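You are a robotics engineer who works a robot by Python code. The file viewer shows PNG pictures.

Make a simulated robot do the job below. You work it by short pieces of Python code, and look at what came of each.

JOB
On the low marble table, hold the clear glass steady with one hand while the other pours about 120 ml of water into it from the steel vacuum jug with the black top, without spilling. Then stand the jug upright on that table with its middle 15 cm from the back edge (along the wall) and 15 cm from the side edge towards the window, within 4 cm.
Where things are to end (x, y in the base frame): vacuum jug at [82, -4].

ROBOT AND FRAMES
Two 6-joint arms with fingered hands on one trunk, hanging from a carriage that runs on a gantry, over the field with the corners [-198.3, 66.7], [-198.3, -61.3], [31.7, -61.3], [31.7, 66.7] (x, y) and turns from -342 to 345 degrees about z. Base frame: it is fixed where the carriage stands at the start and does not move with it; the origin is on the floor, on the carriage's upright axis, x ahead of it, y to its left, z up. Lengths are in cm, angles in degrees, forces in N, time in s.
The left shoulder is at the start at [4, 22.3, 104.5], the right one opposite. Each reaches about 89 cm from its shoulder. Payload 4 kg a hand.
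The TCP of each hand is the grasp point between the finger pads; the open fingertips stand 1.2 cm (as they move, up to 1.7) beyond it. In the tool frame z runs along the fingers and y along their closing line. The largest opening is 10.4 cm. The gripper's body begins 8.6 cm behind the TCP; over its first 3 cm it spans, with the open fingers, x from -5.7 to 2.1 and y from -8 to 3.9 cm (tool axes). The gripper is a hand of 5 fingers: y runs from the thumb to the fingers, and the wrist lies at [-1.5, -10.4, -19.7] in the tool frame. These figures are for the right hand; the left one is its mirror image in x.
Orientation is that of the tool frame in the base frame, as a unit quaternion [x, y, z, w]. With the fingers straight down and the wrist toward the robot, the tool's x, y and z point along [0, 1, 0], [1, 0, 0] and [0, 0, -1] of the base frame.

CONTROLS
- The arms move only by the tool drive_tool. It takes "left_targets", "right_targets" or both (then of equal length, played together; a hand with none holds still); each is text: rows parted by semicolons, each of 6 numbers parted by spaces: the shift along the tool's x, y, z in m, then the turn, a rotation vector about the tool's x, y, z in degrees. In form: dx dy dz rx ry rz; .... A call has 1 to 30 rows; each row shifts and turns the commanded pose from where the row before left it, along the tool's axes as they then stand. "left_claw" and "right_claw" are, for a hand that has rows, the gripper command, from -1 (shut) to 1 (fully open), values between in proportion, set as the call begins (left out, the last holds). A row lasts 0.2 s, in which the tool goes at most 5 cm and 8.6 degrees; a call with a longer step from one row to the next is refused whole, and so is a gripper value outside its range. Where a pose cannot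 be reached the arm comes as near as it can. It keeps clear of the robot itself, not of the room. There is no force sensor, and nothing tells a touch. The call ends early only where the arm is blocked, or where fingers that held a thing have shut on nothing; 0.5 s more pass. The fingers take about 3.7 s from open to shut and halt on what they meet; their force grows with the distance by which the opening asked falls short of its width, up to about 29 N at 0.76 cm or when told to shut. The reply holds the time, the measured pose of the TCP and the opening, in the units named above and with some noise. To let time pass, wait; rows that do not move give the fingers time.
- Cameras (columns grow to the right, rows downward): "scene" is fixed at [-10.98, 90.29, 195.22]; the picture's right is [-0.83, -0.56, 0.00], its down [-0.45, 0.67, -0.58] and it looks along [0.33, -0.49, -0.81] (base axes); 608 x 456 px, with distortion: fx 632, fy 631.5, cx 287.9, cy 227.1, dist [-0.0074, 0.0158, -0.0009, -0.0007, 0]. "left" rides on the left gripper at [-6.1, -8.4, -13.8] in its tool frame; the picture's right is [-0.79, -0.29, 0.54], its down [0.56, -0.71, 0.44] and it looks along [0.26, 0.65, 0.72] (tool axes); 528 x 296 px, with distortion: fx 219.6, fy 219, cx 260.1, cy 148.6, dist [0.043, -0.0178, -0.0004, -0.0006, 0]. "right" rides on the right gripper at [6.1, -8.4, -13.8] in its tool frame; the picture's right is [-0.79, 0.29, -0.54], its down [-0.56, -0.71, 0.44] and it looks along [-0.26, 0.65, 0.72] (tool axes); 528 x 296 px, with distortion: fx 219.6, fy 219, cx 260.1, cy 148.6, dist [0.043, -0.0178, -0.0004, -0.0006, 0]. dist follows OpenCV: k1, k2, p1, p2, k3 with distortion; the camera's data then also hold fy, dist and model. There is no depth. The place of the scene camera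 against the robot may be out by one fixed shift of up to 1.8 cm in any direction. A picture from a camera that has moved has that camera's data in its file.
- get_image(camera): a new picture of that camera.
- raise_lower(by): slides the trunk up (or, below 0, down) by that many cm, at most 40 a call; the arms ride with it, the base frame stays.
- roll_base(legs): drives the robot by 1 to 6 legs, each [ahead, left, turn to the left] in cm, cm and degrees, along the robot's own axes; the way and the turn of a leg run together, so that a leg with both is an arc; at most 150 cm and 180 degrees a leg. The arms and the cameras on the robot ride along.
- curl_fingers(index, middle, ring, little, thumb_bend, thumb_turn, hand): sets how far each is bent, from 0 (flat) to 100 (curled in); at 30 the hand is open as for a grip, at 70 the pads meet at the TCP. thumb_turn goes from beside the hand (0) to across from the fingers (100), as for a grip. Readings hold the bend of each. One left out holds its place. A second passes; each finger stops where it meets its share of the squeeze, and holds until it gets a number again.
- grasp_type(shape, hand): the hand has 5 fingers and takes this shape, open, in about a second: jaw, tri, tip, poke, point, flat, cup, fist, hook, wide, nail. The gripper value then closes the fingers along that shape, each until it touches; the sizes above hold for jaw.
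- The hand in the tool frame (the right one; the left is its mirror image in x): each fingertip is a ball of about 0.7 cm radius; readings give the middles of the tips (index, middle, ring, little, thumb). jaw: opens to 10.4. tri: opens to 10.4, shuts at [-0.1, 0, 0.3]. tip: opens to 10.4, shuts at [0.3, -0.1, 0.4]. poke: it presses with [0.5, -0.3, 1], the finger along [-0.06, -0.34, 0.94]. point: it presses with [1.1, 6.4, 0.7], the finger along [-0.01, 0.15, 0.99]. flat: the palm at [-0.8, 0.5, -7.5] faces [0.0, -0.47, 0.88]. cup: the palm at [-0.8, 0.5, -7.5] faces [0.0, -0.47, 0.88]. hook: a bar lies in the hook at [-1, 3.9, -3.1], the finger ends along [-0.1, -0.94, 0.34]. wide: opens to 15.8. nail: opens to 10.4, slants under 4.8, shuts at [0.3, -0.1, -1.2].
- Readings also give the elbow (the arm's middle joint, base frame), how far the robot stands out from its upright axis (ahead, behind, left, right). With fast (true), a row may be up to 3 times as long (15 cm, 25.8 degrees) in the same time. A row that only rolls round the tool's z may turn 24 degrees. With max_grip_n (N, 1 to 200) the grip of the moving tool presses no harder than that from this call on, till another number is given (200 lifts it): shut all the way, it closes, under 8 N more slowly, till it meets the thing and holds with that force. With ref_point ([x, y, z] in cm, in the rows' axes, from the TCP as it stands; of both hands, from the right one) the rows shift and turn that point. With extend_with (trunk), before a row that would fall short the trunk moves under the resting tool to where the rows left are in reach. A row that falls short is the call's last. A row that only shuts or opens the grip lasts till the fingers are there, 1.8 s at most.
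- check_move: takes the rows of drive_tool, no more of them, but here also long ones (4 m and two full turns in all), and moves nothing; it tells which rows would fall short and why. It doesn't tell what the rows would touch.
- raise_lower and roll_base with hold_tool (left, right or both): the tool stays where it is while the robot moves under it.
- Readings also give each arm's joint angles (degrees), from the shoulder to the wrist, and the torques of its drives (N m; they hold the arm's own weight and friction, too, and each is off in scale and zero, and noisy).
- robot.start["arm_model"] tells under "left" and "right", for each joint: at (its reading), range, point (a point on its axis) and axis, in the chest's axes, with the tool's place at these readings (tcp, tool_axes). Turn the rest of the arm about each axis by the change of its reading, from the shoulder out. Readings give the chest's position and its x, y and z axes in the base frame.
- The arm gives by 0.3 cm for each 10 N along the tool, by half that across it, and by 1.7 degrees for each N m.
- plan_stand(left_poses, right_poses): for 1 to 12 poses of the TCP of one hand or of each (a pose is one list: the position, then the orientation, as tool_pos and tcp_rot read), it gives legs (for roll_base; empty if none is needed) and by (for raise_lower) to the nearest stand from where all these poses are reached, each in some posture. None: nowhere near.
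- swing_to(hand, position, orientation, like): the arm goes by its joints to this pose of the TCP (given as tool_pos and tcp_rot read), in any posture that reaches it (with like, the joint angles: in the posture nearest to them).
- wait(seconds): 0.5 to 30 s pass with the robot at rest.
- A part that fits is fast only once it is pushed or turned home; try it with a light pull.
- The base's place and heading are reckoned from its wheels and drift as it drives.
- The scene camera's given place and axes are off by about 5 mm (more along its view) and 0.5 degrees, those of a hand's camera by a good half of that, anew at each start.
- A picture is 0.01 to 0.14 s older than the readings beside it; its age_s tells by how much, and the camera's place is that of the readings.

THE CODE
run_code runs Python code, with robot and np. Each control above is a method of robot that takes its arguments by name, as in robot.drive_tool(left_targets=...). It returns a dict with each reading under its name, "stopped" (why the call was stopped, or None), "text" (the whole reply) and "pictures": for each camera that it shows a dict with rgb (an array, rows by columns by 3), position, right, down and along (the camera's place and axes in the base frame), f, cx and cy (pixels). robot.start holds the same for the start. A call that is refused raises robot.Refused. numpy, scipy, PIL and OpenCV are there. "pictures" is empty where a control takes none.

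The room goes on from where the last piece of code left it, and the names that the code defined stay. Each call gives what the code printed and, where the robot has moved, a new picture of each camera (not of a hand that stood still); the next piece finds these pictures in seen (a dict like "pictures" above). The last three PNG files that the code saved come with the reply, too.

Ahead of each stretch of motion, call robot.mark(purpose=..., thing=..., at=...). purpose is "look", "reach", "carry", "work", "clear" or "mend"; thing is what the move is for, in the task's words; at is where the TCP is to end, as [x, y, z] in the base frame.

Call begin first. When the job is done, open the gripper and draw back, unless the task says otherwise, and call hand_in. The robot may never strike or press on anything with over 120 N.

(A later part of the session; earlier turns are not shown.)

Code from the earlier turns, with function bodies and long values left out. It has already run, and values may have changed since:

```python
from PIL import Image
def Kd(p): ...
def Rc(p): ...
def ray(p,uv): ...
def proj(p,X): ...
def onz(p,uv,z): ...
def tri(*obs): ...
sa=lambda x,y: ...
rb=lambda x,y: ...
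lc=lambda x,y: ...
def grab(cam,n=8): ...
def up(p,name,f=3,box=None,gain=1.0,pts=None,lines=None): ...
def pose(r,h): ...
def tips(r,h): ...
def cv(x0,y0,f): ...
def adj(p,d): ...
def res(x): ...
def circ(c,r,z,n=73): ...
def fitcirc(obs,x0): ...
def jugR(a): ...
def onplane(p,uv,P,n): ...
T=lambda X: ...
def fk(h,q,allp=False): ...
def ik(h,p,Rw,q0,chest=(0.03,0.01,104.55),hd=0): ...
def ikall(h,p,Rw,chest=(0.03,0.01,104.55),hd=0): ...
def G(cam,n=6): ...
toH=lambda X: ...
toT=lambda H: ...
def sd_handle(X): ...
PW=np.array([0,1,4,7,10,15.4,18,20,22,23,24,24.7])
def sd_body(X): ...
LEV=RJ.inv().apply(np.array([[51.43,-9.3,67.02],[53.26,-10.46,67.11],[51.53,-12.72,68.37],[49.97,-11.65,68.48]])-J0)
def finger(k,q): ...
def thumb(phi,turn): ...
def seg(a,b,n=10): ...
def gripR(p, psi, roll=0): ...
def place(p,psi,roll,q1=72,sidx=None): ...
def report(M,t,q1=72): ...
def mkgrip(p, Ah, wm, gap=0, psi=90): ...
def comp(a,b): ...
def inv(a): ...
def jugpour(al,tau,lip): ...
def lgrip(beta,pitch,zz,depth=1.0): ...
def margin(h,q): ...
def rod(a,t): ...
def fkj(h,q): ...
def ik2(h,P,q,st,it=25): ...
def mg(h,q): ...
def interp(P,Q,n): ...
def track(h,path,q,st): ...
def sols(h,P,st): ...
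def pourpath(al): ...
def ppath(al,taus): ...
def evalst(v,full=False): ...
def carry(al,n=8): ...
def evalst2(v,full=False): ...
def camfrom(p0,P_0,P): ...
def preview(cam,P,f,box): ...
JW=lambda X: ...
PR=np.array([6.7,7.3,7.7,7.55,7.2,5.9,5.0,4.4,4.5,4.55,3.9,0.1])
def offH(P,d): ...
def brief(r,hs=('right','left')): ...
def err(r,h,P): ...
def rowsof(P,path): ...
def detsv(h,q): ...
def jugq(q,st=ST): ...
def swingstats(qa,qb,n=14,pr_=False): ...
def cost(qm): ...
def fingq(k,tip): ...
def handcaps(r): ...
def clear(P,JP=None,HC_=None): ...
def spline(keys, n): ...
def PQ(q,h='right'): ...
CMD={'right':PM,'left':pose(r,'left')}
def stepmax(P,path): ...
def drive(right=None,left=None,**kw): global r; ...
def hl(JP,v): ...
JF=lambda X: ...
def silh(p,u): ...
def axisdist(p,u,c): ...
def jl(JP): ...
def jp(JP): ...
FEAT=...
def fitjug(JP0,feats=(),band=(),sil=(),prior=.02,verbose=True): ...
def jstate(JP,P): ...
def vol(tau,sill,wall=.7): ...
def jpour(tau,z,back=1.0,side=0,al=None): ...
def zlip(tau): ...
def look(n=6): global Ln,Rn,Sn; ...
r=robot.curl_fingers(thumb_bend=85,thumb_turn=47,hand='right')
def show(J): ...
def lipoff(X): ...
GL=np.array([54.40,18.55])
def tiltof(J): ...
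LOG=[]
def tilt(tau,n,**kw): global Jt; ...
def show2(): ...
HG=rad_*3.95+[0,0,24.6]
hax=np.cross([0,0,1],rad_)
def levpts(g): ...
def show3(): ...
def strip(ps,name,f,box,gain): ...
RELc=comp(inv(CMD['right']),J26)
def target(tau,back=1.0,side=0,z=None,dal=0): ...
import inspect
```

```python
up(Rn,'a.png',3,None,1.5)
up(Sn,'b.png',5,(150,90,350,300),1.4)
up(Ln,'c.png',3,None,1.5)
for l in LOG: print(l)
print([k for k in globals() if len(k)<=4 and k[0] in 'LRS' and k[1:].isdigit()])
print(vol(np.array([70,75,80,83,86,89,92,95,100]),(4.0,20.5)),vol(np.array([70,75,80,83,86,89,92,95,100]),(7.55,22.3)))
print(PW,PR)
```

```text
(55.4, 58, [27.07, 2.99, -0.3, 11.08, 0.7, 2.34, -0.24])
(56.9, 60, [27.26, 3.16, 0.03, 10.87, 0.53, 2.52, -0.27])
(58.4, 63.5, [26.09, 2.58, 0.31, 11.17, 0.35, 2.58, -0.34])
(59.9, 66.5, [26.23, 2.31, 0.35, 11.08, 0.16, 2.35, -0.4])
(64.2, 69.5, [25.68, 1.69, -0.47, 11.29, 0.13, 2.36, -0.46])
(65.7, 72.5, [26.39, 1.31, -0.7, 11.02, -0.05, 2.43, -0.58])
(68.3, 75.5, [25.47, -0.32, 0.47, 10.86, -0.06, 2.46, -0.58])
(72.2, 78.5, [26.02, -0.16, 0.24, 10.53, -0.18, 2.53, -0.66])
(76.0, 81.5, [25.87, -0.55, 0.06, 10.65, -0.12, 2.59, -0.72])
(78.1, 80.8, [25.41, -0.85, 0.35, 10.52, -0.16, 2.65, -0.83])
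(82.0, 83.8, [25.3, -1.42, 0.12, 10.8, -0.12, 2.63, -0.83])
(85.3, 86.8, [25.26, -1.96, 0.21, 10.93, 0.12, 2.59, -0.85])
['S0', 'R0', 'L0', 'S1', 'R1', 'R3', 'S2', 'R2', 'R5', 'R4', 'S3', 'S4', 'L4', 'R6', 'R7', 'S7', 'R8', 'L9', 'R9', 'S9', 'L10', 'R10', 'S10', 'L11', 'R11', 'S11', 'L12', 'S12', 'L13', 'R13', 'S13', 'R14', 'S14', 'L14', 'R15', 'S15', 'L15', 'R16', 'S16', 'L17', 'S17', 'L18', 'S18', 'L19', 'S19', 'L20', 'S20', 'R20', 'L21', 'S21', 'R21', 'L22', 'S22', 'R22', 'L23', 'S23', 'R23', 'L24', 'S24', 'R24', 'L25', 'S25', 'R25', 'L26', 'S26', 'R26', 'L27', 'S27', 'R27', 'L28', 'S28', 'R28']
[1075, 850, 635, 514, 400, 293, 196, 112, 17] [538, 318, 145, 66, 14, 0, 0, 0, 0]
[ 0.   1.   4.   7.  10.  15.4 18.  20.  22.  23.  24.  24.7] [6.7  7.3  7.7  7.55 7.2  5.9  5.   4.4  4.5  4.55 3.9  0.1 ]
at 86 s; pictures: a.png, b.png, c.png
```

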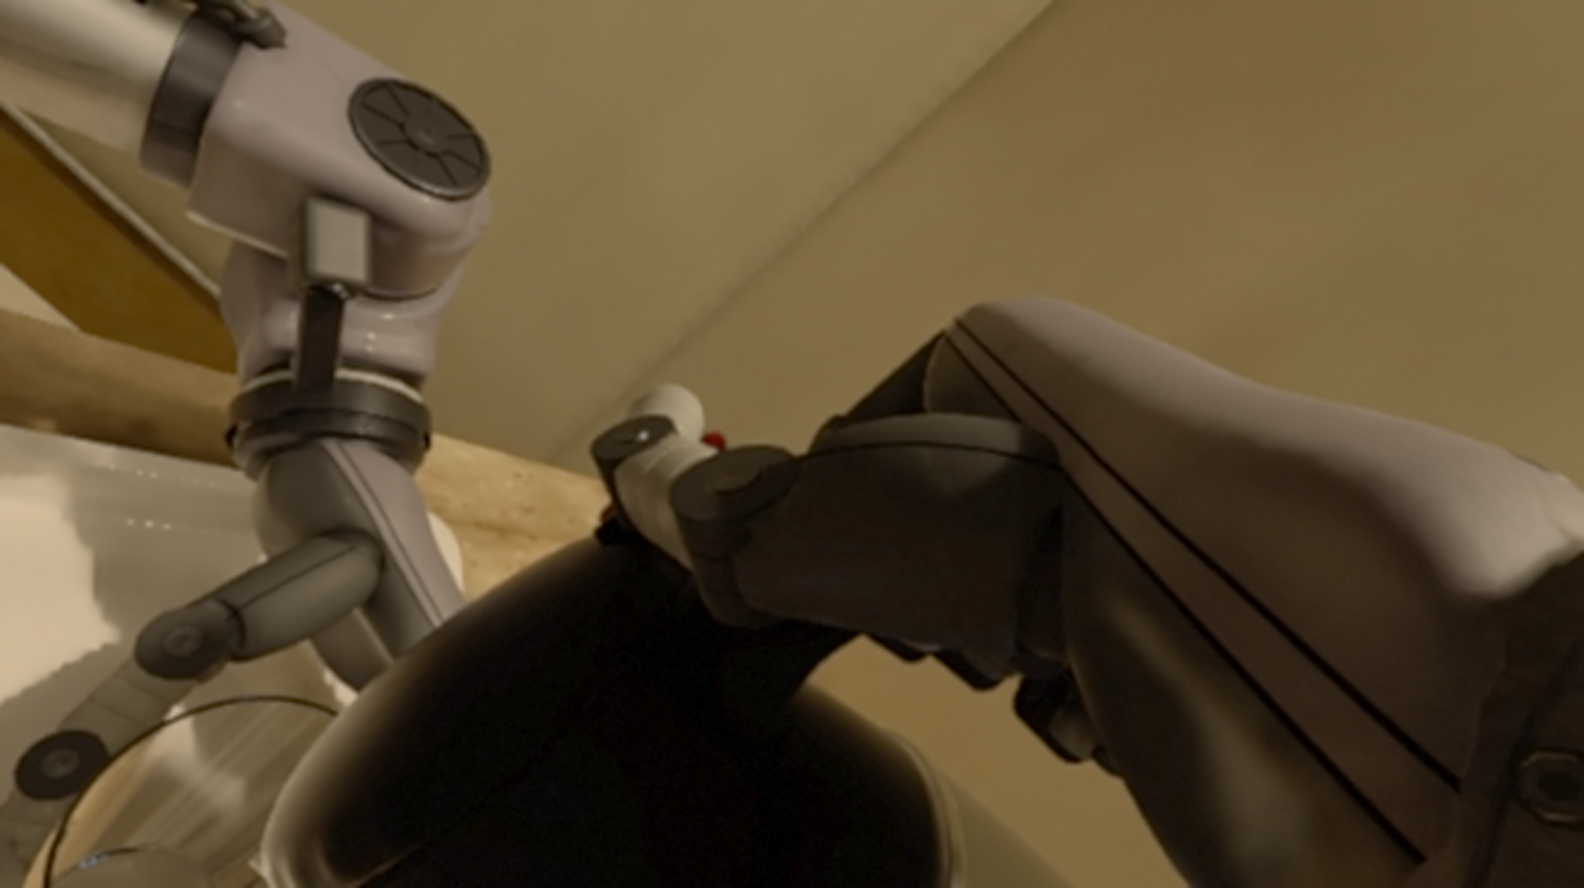

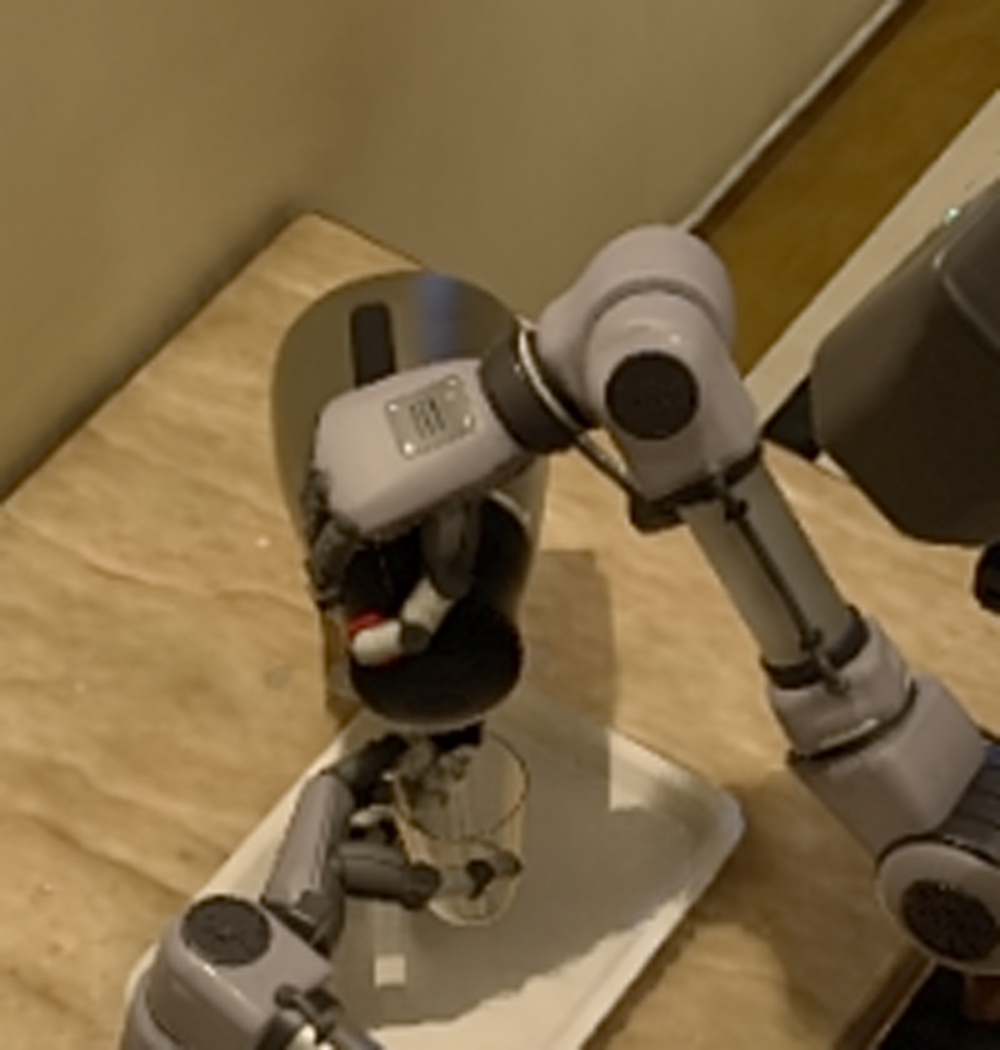

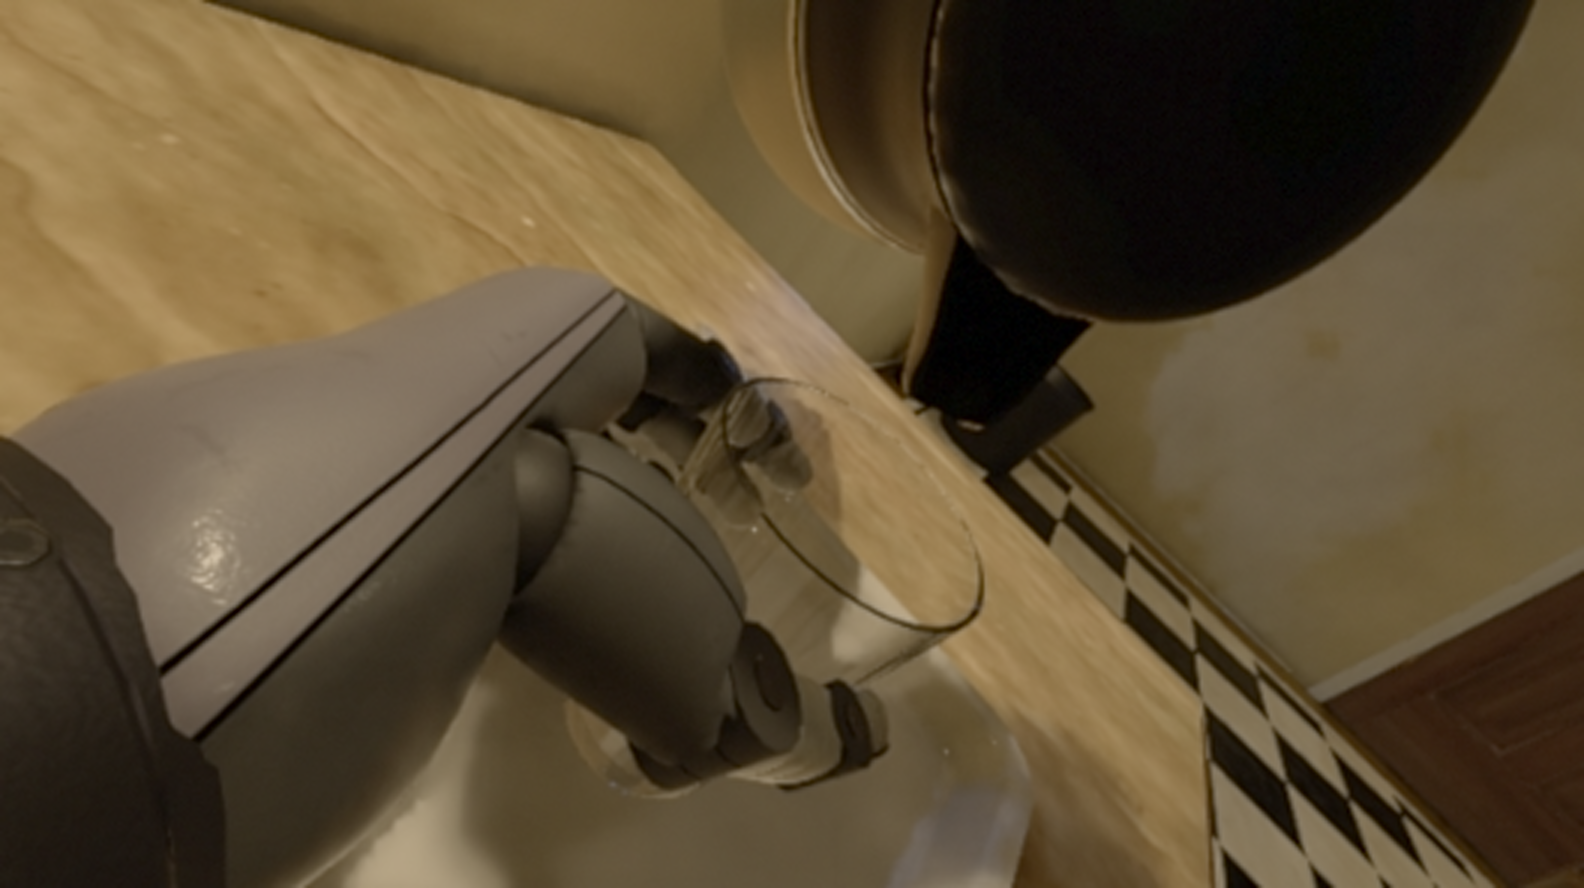

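```python
def crop(p,box,f,g=1.6):
    a=np.clip(np.asarray(p['rgb'],float)/255,0,1)**(1/g)*255
    return Image.fromarray(a.astype(np.uint8)).crop(box).resize(((box[2]-box[0])*f,(box[3]-box[1])*f),Image.BICUBIC)
from PIL import ImageDraw
def sheet(names,box,f,cols,out,g=1.6):
    ims=[crop(globals()[n] if isinstance(n,str) else n,box,f,g) for n in names];w,h=ims[0].size
    im=Image.new('RGB',(w*cols,h*((len(ims)+cols-1)//cols)))
    for i,a in enumerate(ims):
        ImageDraw.Draw(a).text((4,4),names[i] if isinstance(names[i],str) else str(i),fill=(0,255,0));im.paste(a,((i%cols)*w,(i//cols)*h))
    im.save(out)
sheet(['R5','R6','R7','R8','R9','R10','R11','R13','R14','R15','R16','Rn'],(120,80,320,240),2,4,'a.png')
sheet(['R9','R13','R14','R15','R16','Rn'],(170,110,270,200),5,3,'b.png')
sheet(['L9','L10','L11','L12','L13','L14','L17','L19','L20'],(0,0,528,296),1,3,'c.png')
print(LEV); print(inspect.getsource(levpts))
```

```text
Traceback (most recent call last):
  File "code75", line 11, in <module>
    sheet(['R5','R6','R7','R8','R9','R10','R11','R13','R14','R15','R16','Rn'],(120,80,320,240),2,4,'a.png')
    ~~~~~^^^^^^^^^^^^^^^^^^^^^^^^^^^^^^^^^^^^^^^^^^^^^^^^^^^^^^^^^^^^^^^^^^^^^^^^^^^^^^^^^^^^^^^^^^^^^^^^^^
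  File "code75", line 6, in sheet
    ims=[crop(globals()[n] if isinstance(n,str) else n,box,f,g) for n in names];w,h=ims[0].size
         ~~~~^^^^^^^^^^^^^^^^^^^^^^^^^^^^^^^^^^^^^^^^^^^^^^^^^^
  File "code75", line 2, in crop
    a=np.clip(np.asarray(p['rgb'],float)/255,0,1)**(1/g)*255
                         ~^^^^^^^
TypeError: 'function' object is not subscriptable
at 86 s; pictures: none, as the robot has not moved
```

```python
ok=lambda L:[n for n in L if isinstance(globals().get(n),dict) and 'rgb' in globals()[n]]
sheet(ok(['R1','R2','R3','R4','R5','R6','R7','R8','R9','R10','R11','R13','R14','R15','R16','Rn']),(120,80,320,240),2,4,'a.png')
sheet(ok(['R9','R13','R14','R15','R16','Rn']),(170,110,270,200),5,3,'b.png')
sheet(ok(['L9','L10','L11','L12','L13','L14','L17','L19','L20']),(0,0,528,296),1,3,'c.png')
print(LEV)
```

```text
[[-3.54 -0.53 24.51]
 [-2.5  -2.43 24.6 ]
 [-5.11 -3.57 25.86]
 [-5.96 -1.88 25.97]]
at 86 s; pictures: a.png, b.png, c.png
```

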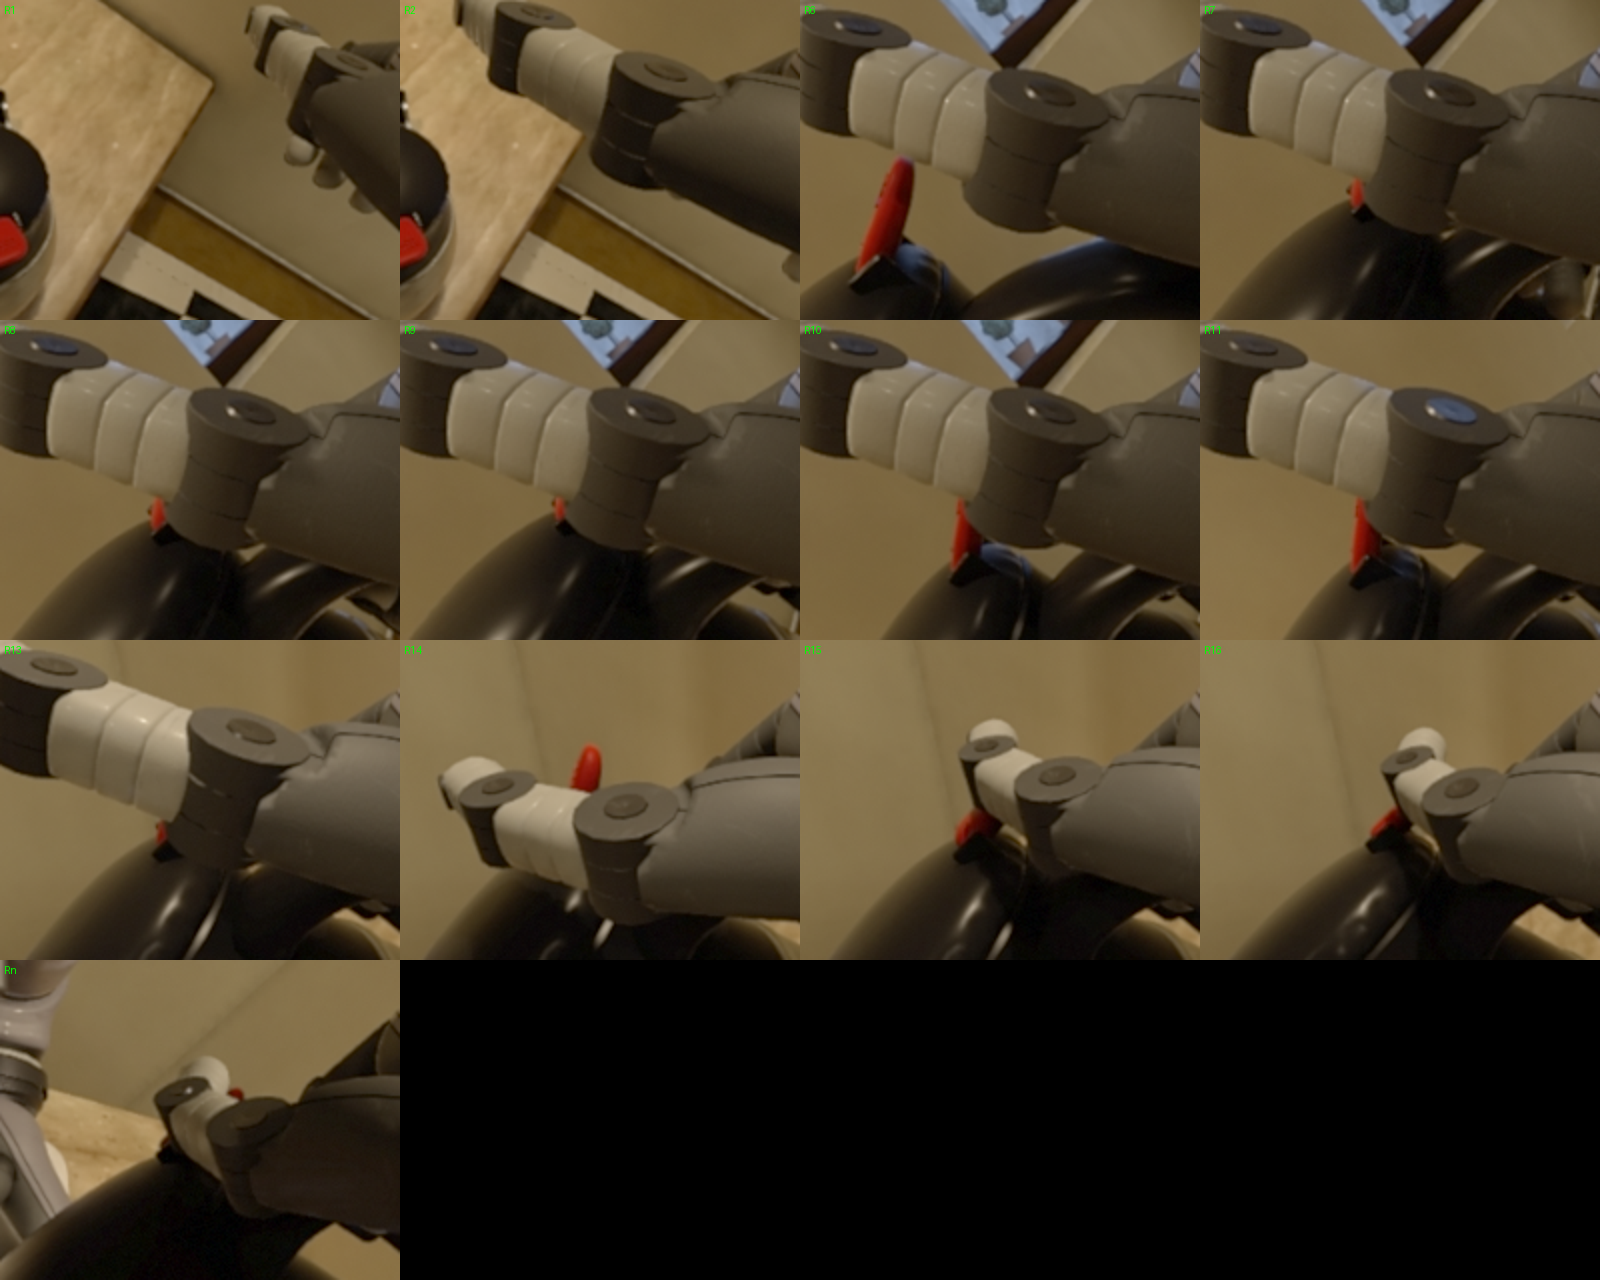

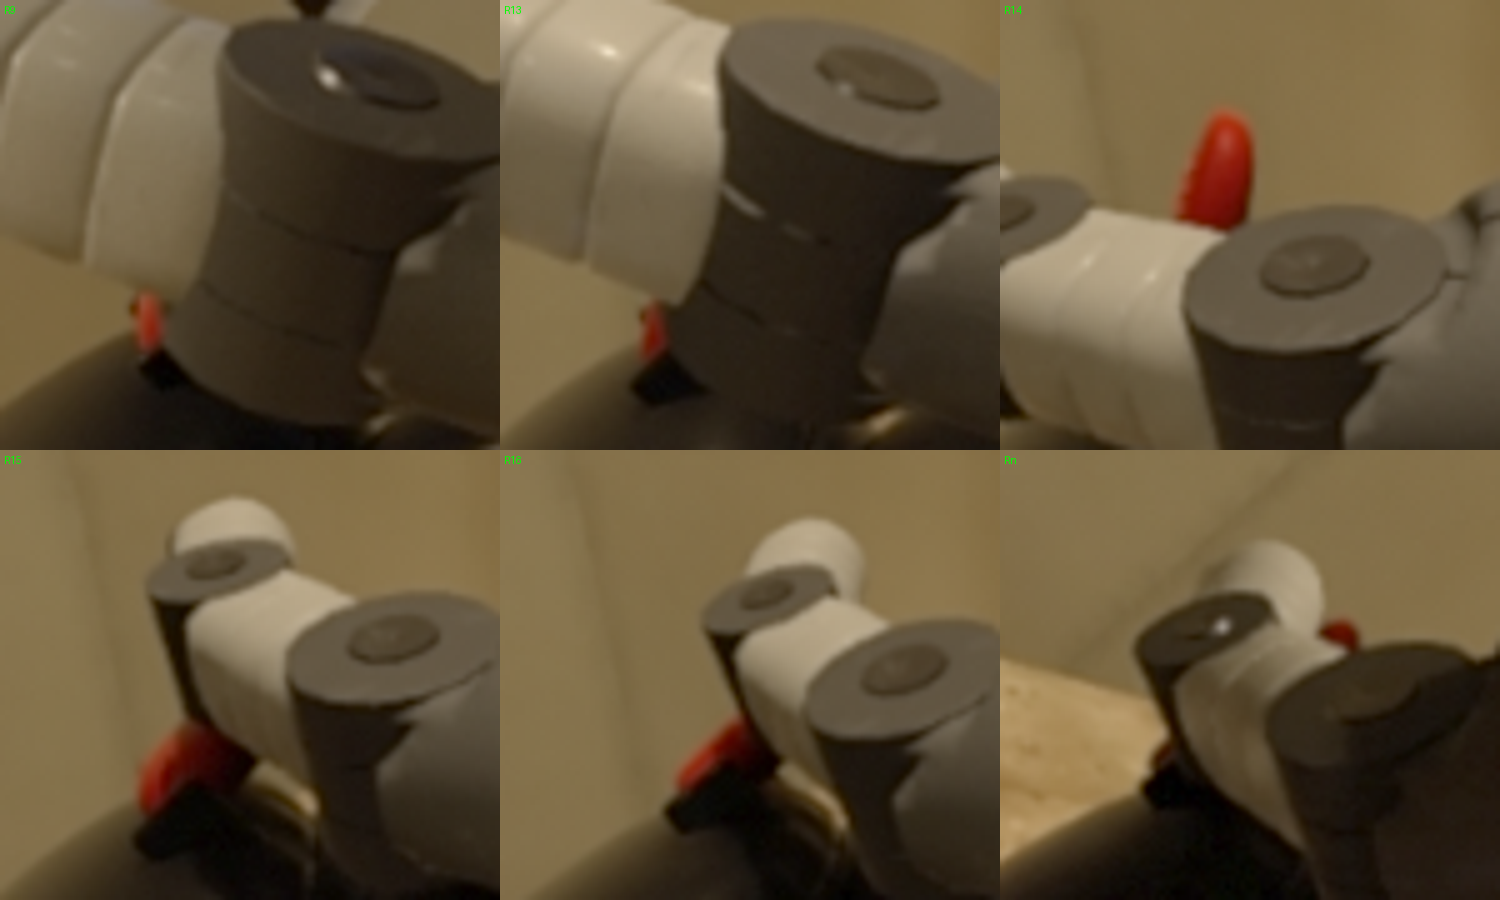

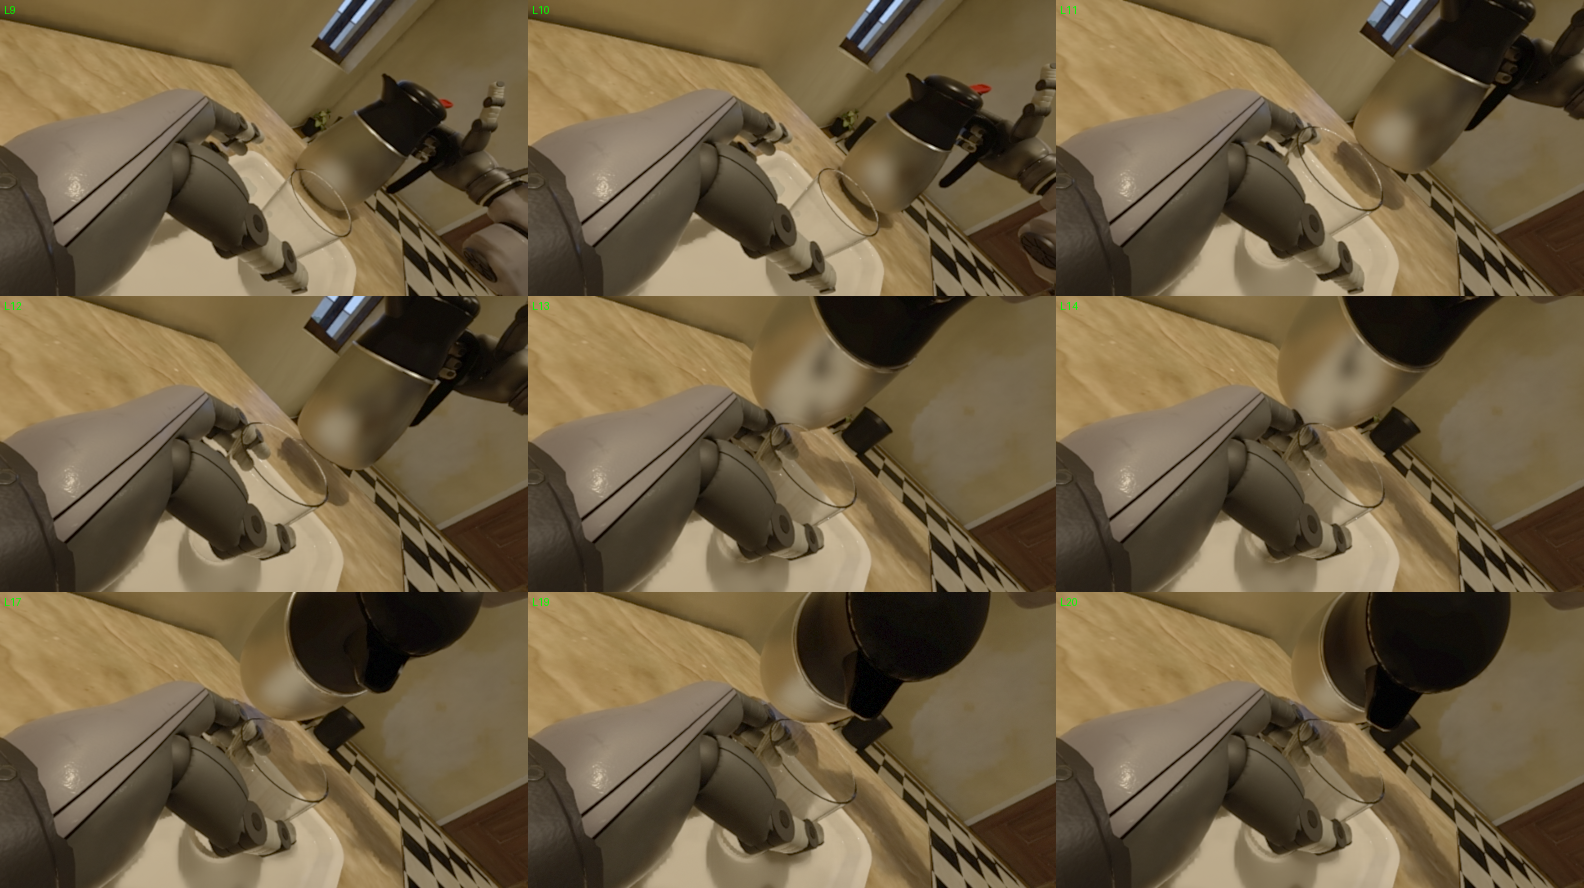

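```python
sheet(ok(['R14','R15','R16','R20','R21','R22','R23','R24','R25','R26','R27','R28']),(185,115,255,195),5,4,'a.png',2.0)
sheet(ok(['S13','S14','S15','S16','S17','S19','S20','S22','S24','S25','S26','S28']),(200,160,280,240),5,4,'b.png',1.6)
J=comp(CMD['right'],RELc)
print(FEAT,HG,hax)
up(Rn,'c.png',12,(170,110,270,200),2.2,lines=[J[0]+J[1].apply(levpts(g)) for g in (0,30,-30)],pts=[J[0]+J[1].apply(FEAT[k]) for k in('lugF','lugR')])
```

```text
{'lip': array([ 7.5,  0. , 22.5]), 'lev': array([-4.28, -2.1 , 25.23]), 'lugF': array([-3.63, -0.34, 24.77]), 'lugR': array([-4.58, -0.73, 24.83]), 'hend': array([-11.33,   0.  ,   7.6 ])} [-3.55 -1.73 24.6 ] [ 0.44 -0.9   0.  ]
at 86 s; pictures: a.png, b.png, c.png
```

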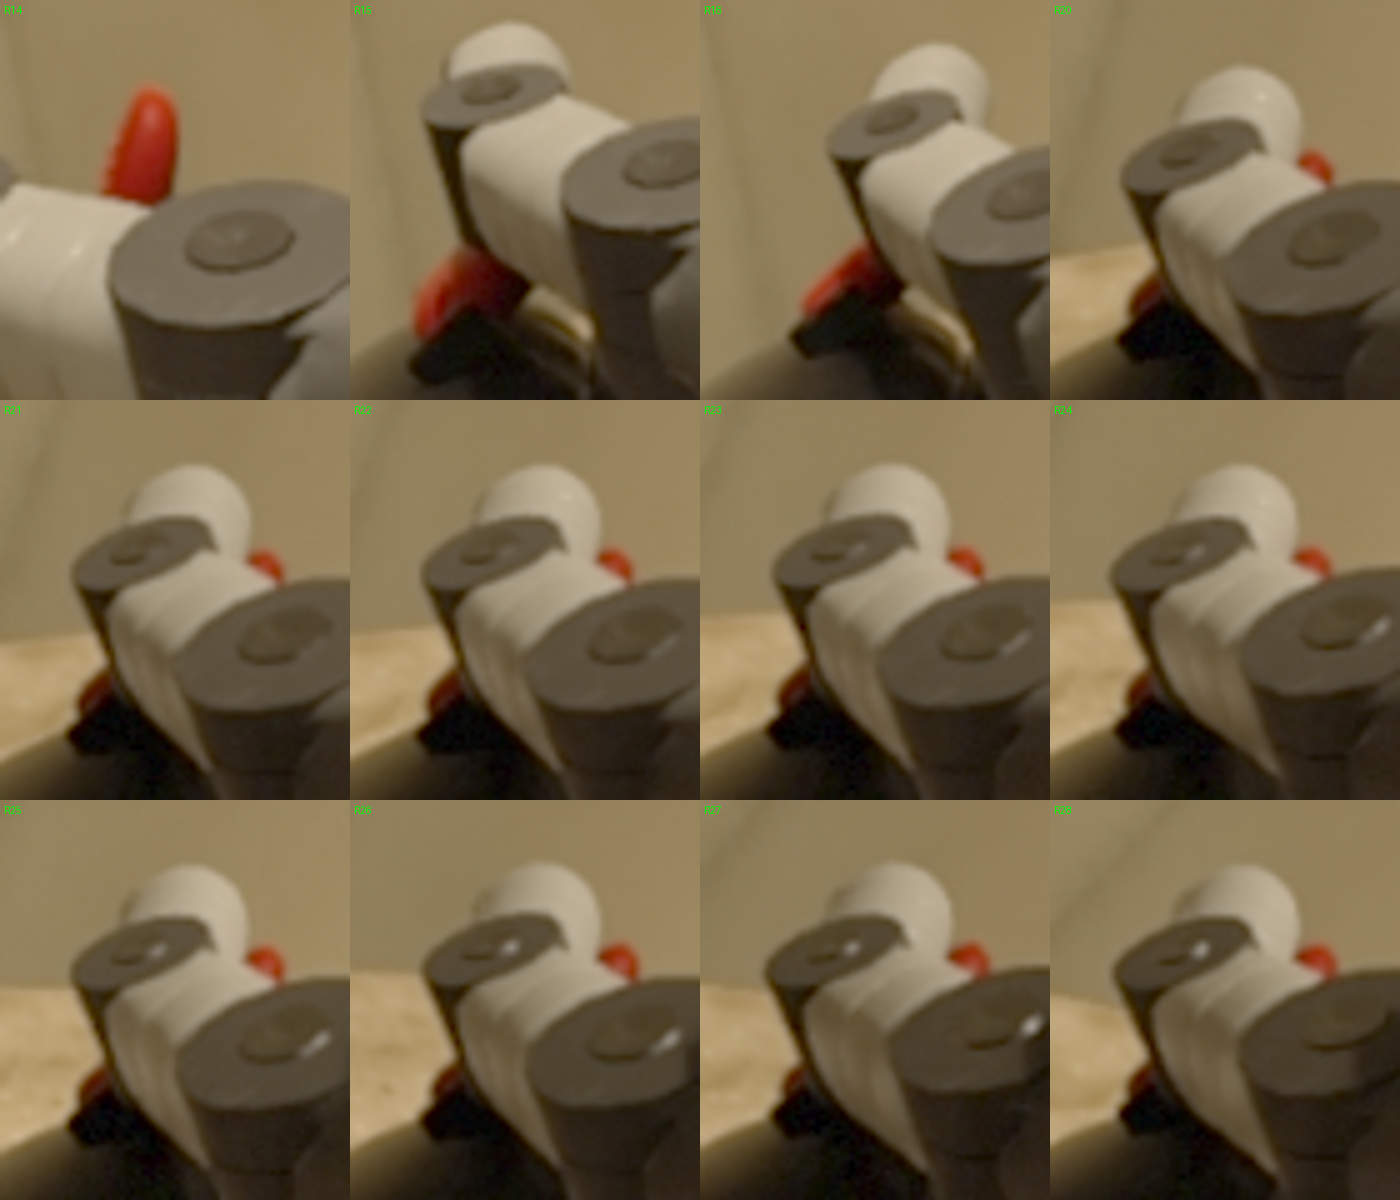

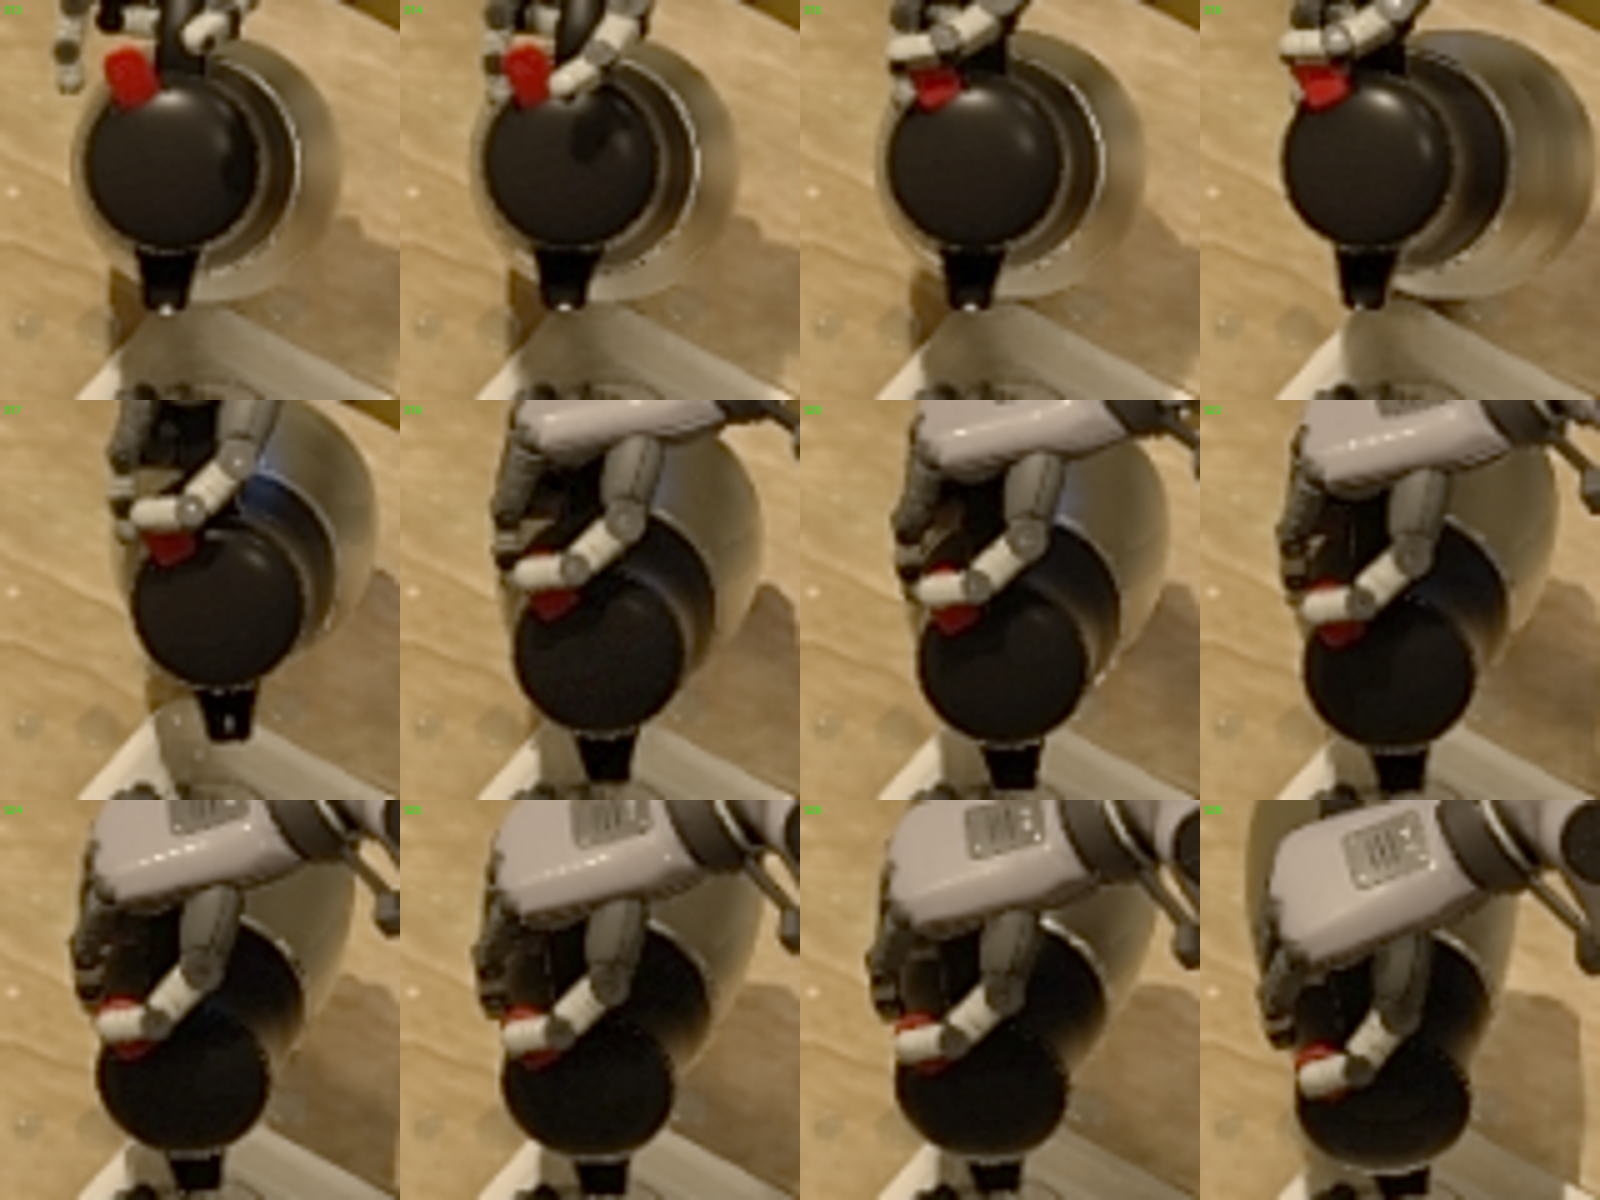

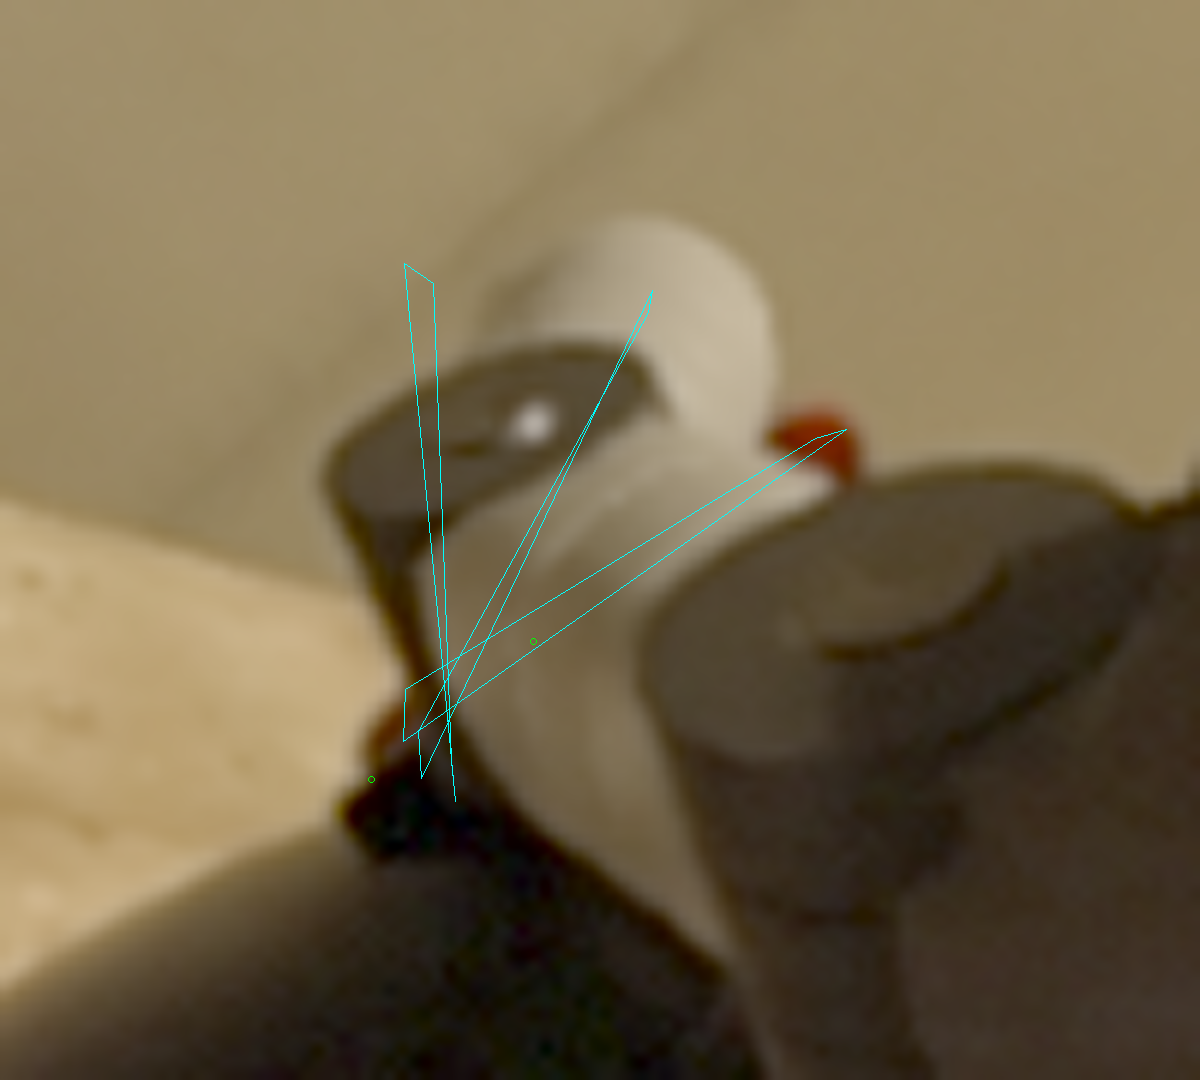

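```python
rin=lambda z:np.interp(z,[42.95,47.3,50.3,53.42],[2.7,3.03,3.3,3.6])-.18
rings=[circ(GL,rin(z),z) for z in (43.5,45,47,49)]+[circ(GL,3.55,53.42)]
up(Rn,'a.png',10,(0,215,130,296),2.0,lines=rings)
sheet(ok(['R22','R23','R24','R25','R26','R27','R28','Rn']),(0,200,130,296),3,4,'b.png',2.0)
sheet(ok(['S13','S17','S20','S22','S24','S26','S28','Sn']),(220,228,270,282),8,4,'c.png',1.3)
```

```text
at 86 s; pictures: a.png, b.png, c.png
```

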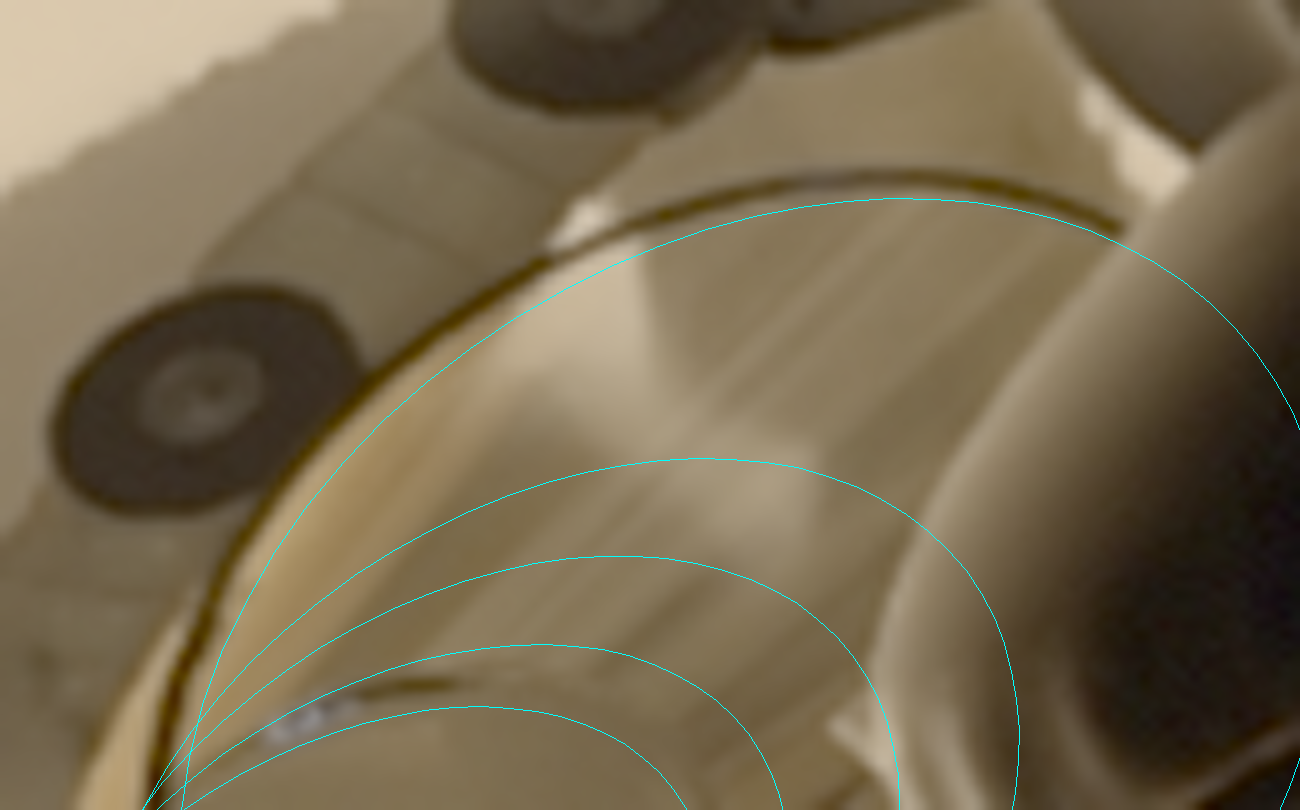

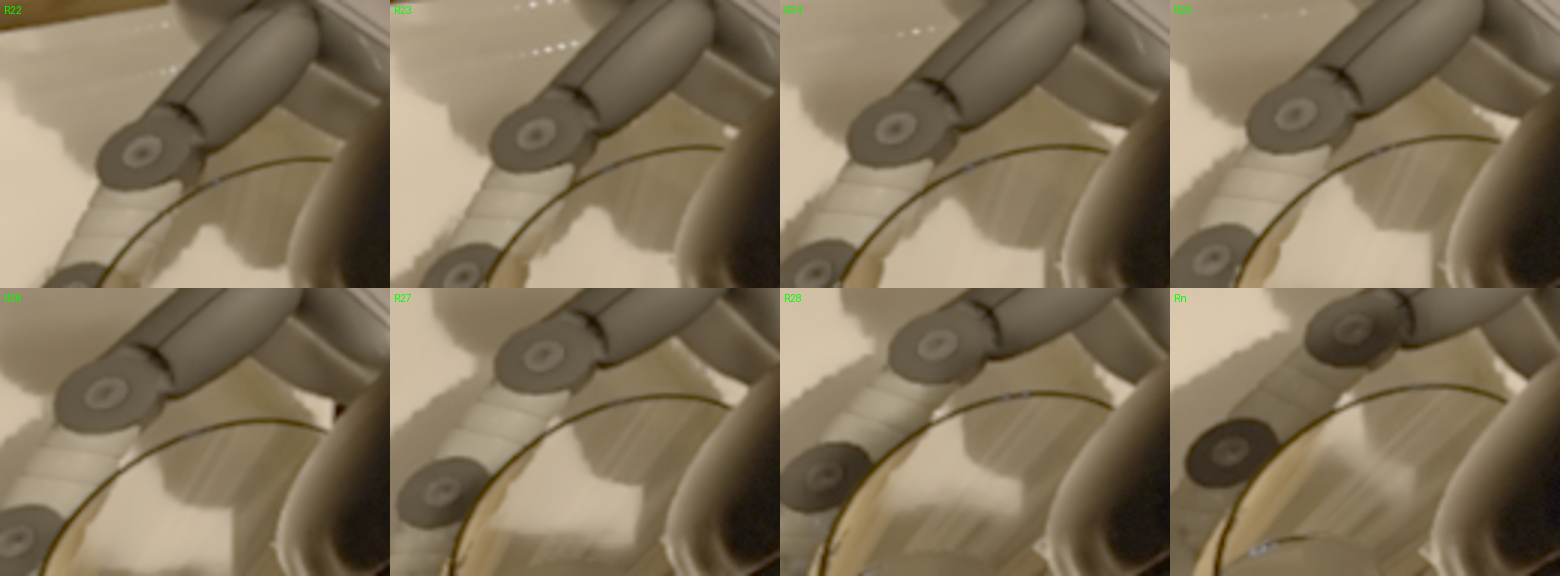

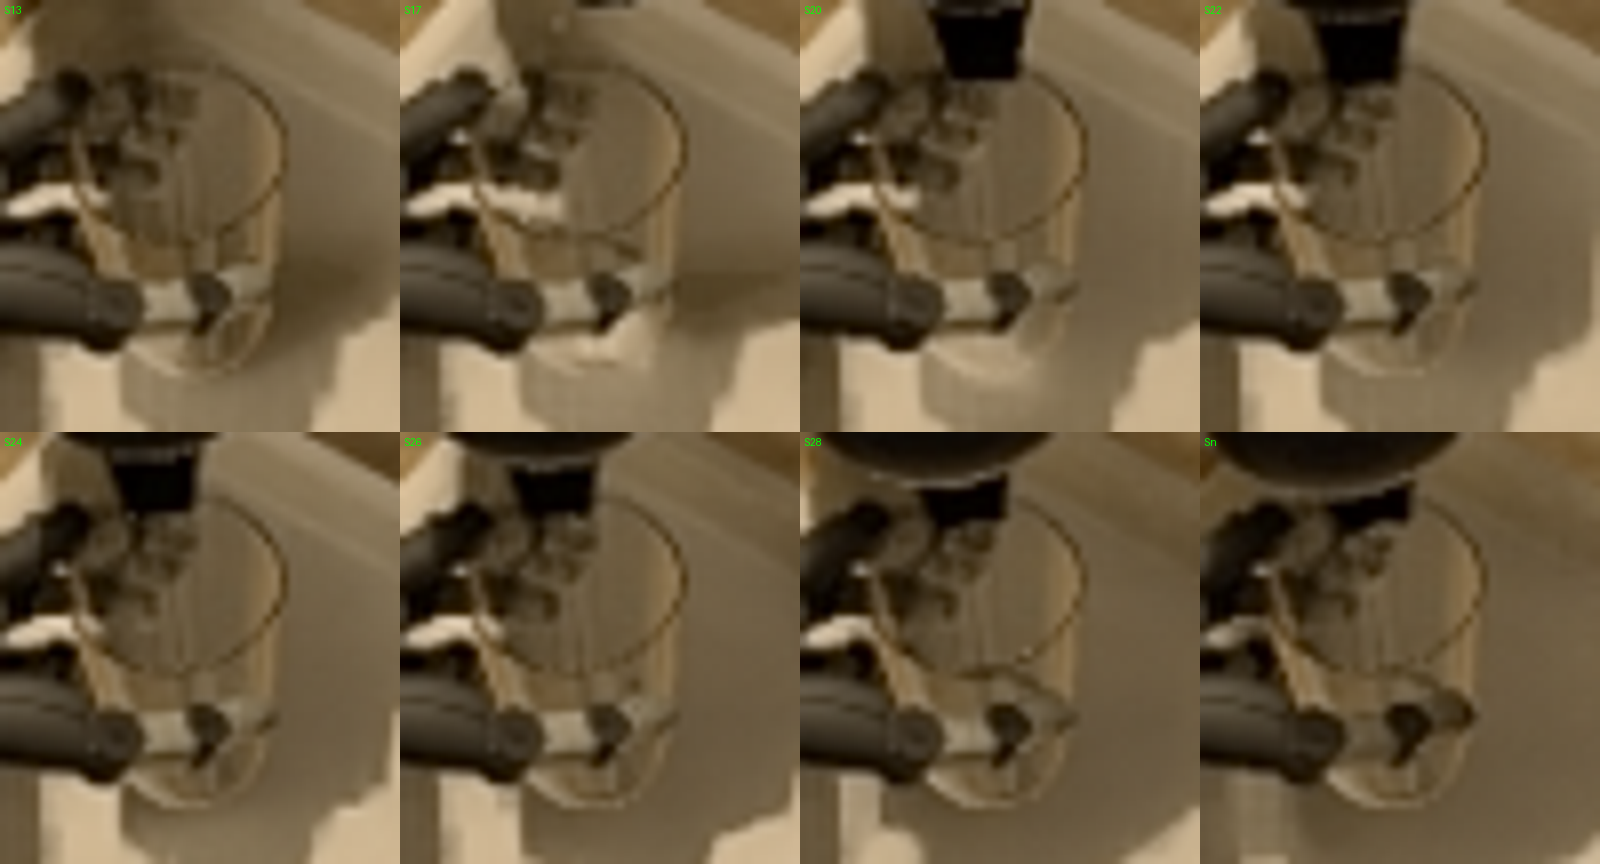

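```python
L29,S29,R29=Ln,Sn,Rn
tilt(89.8,6,dal=4,back=1.1,side=-.1);look(4);show3()
print(r['t'],r['stopped'],r['right_joint angles'],r['right_joint torques'],r['right_bend'])
```

```text
87.9 None [35.4, -10.6, 0.0, 108.5, 31.9, -98.4, -45.8] [25.91, -1.45, 0.29, 10.56, 0.16, 2.56, -0.86] [70.0, 100.0, 99.0, 100.0, 82.0, 49.0]
at 89 s; pictures: scene, right, a.png, c.png
```

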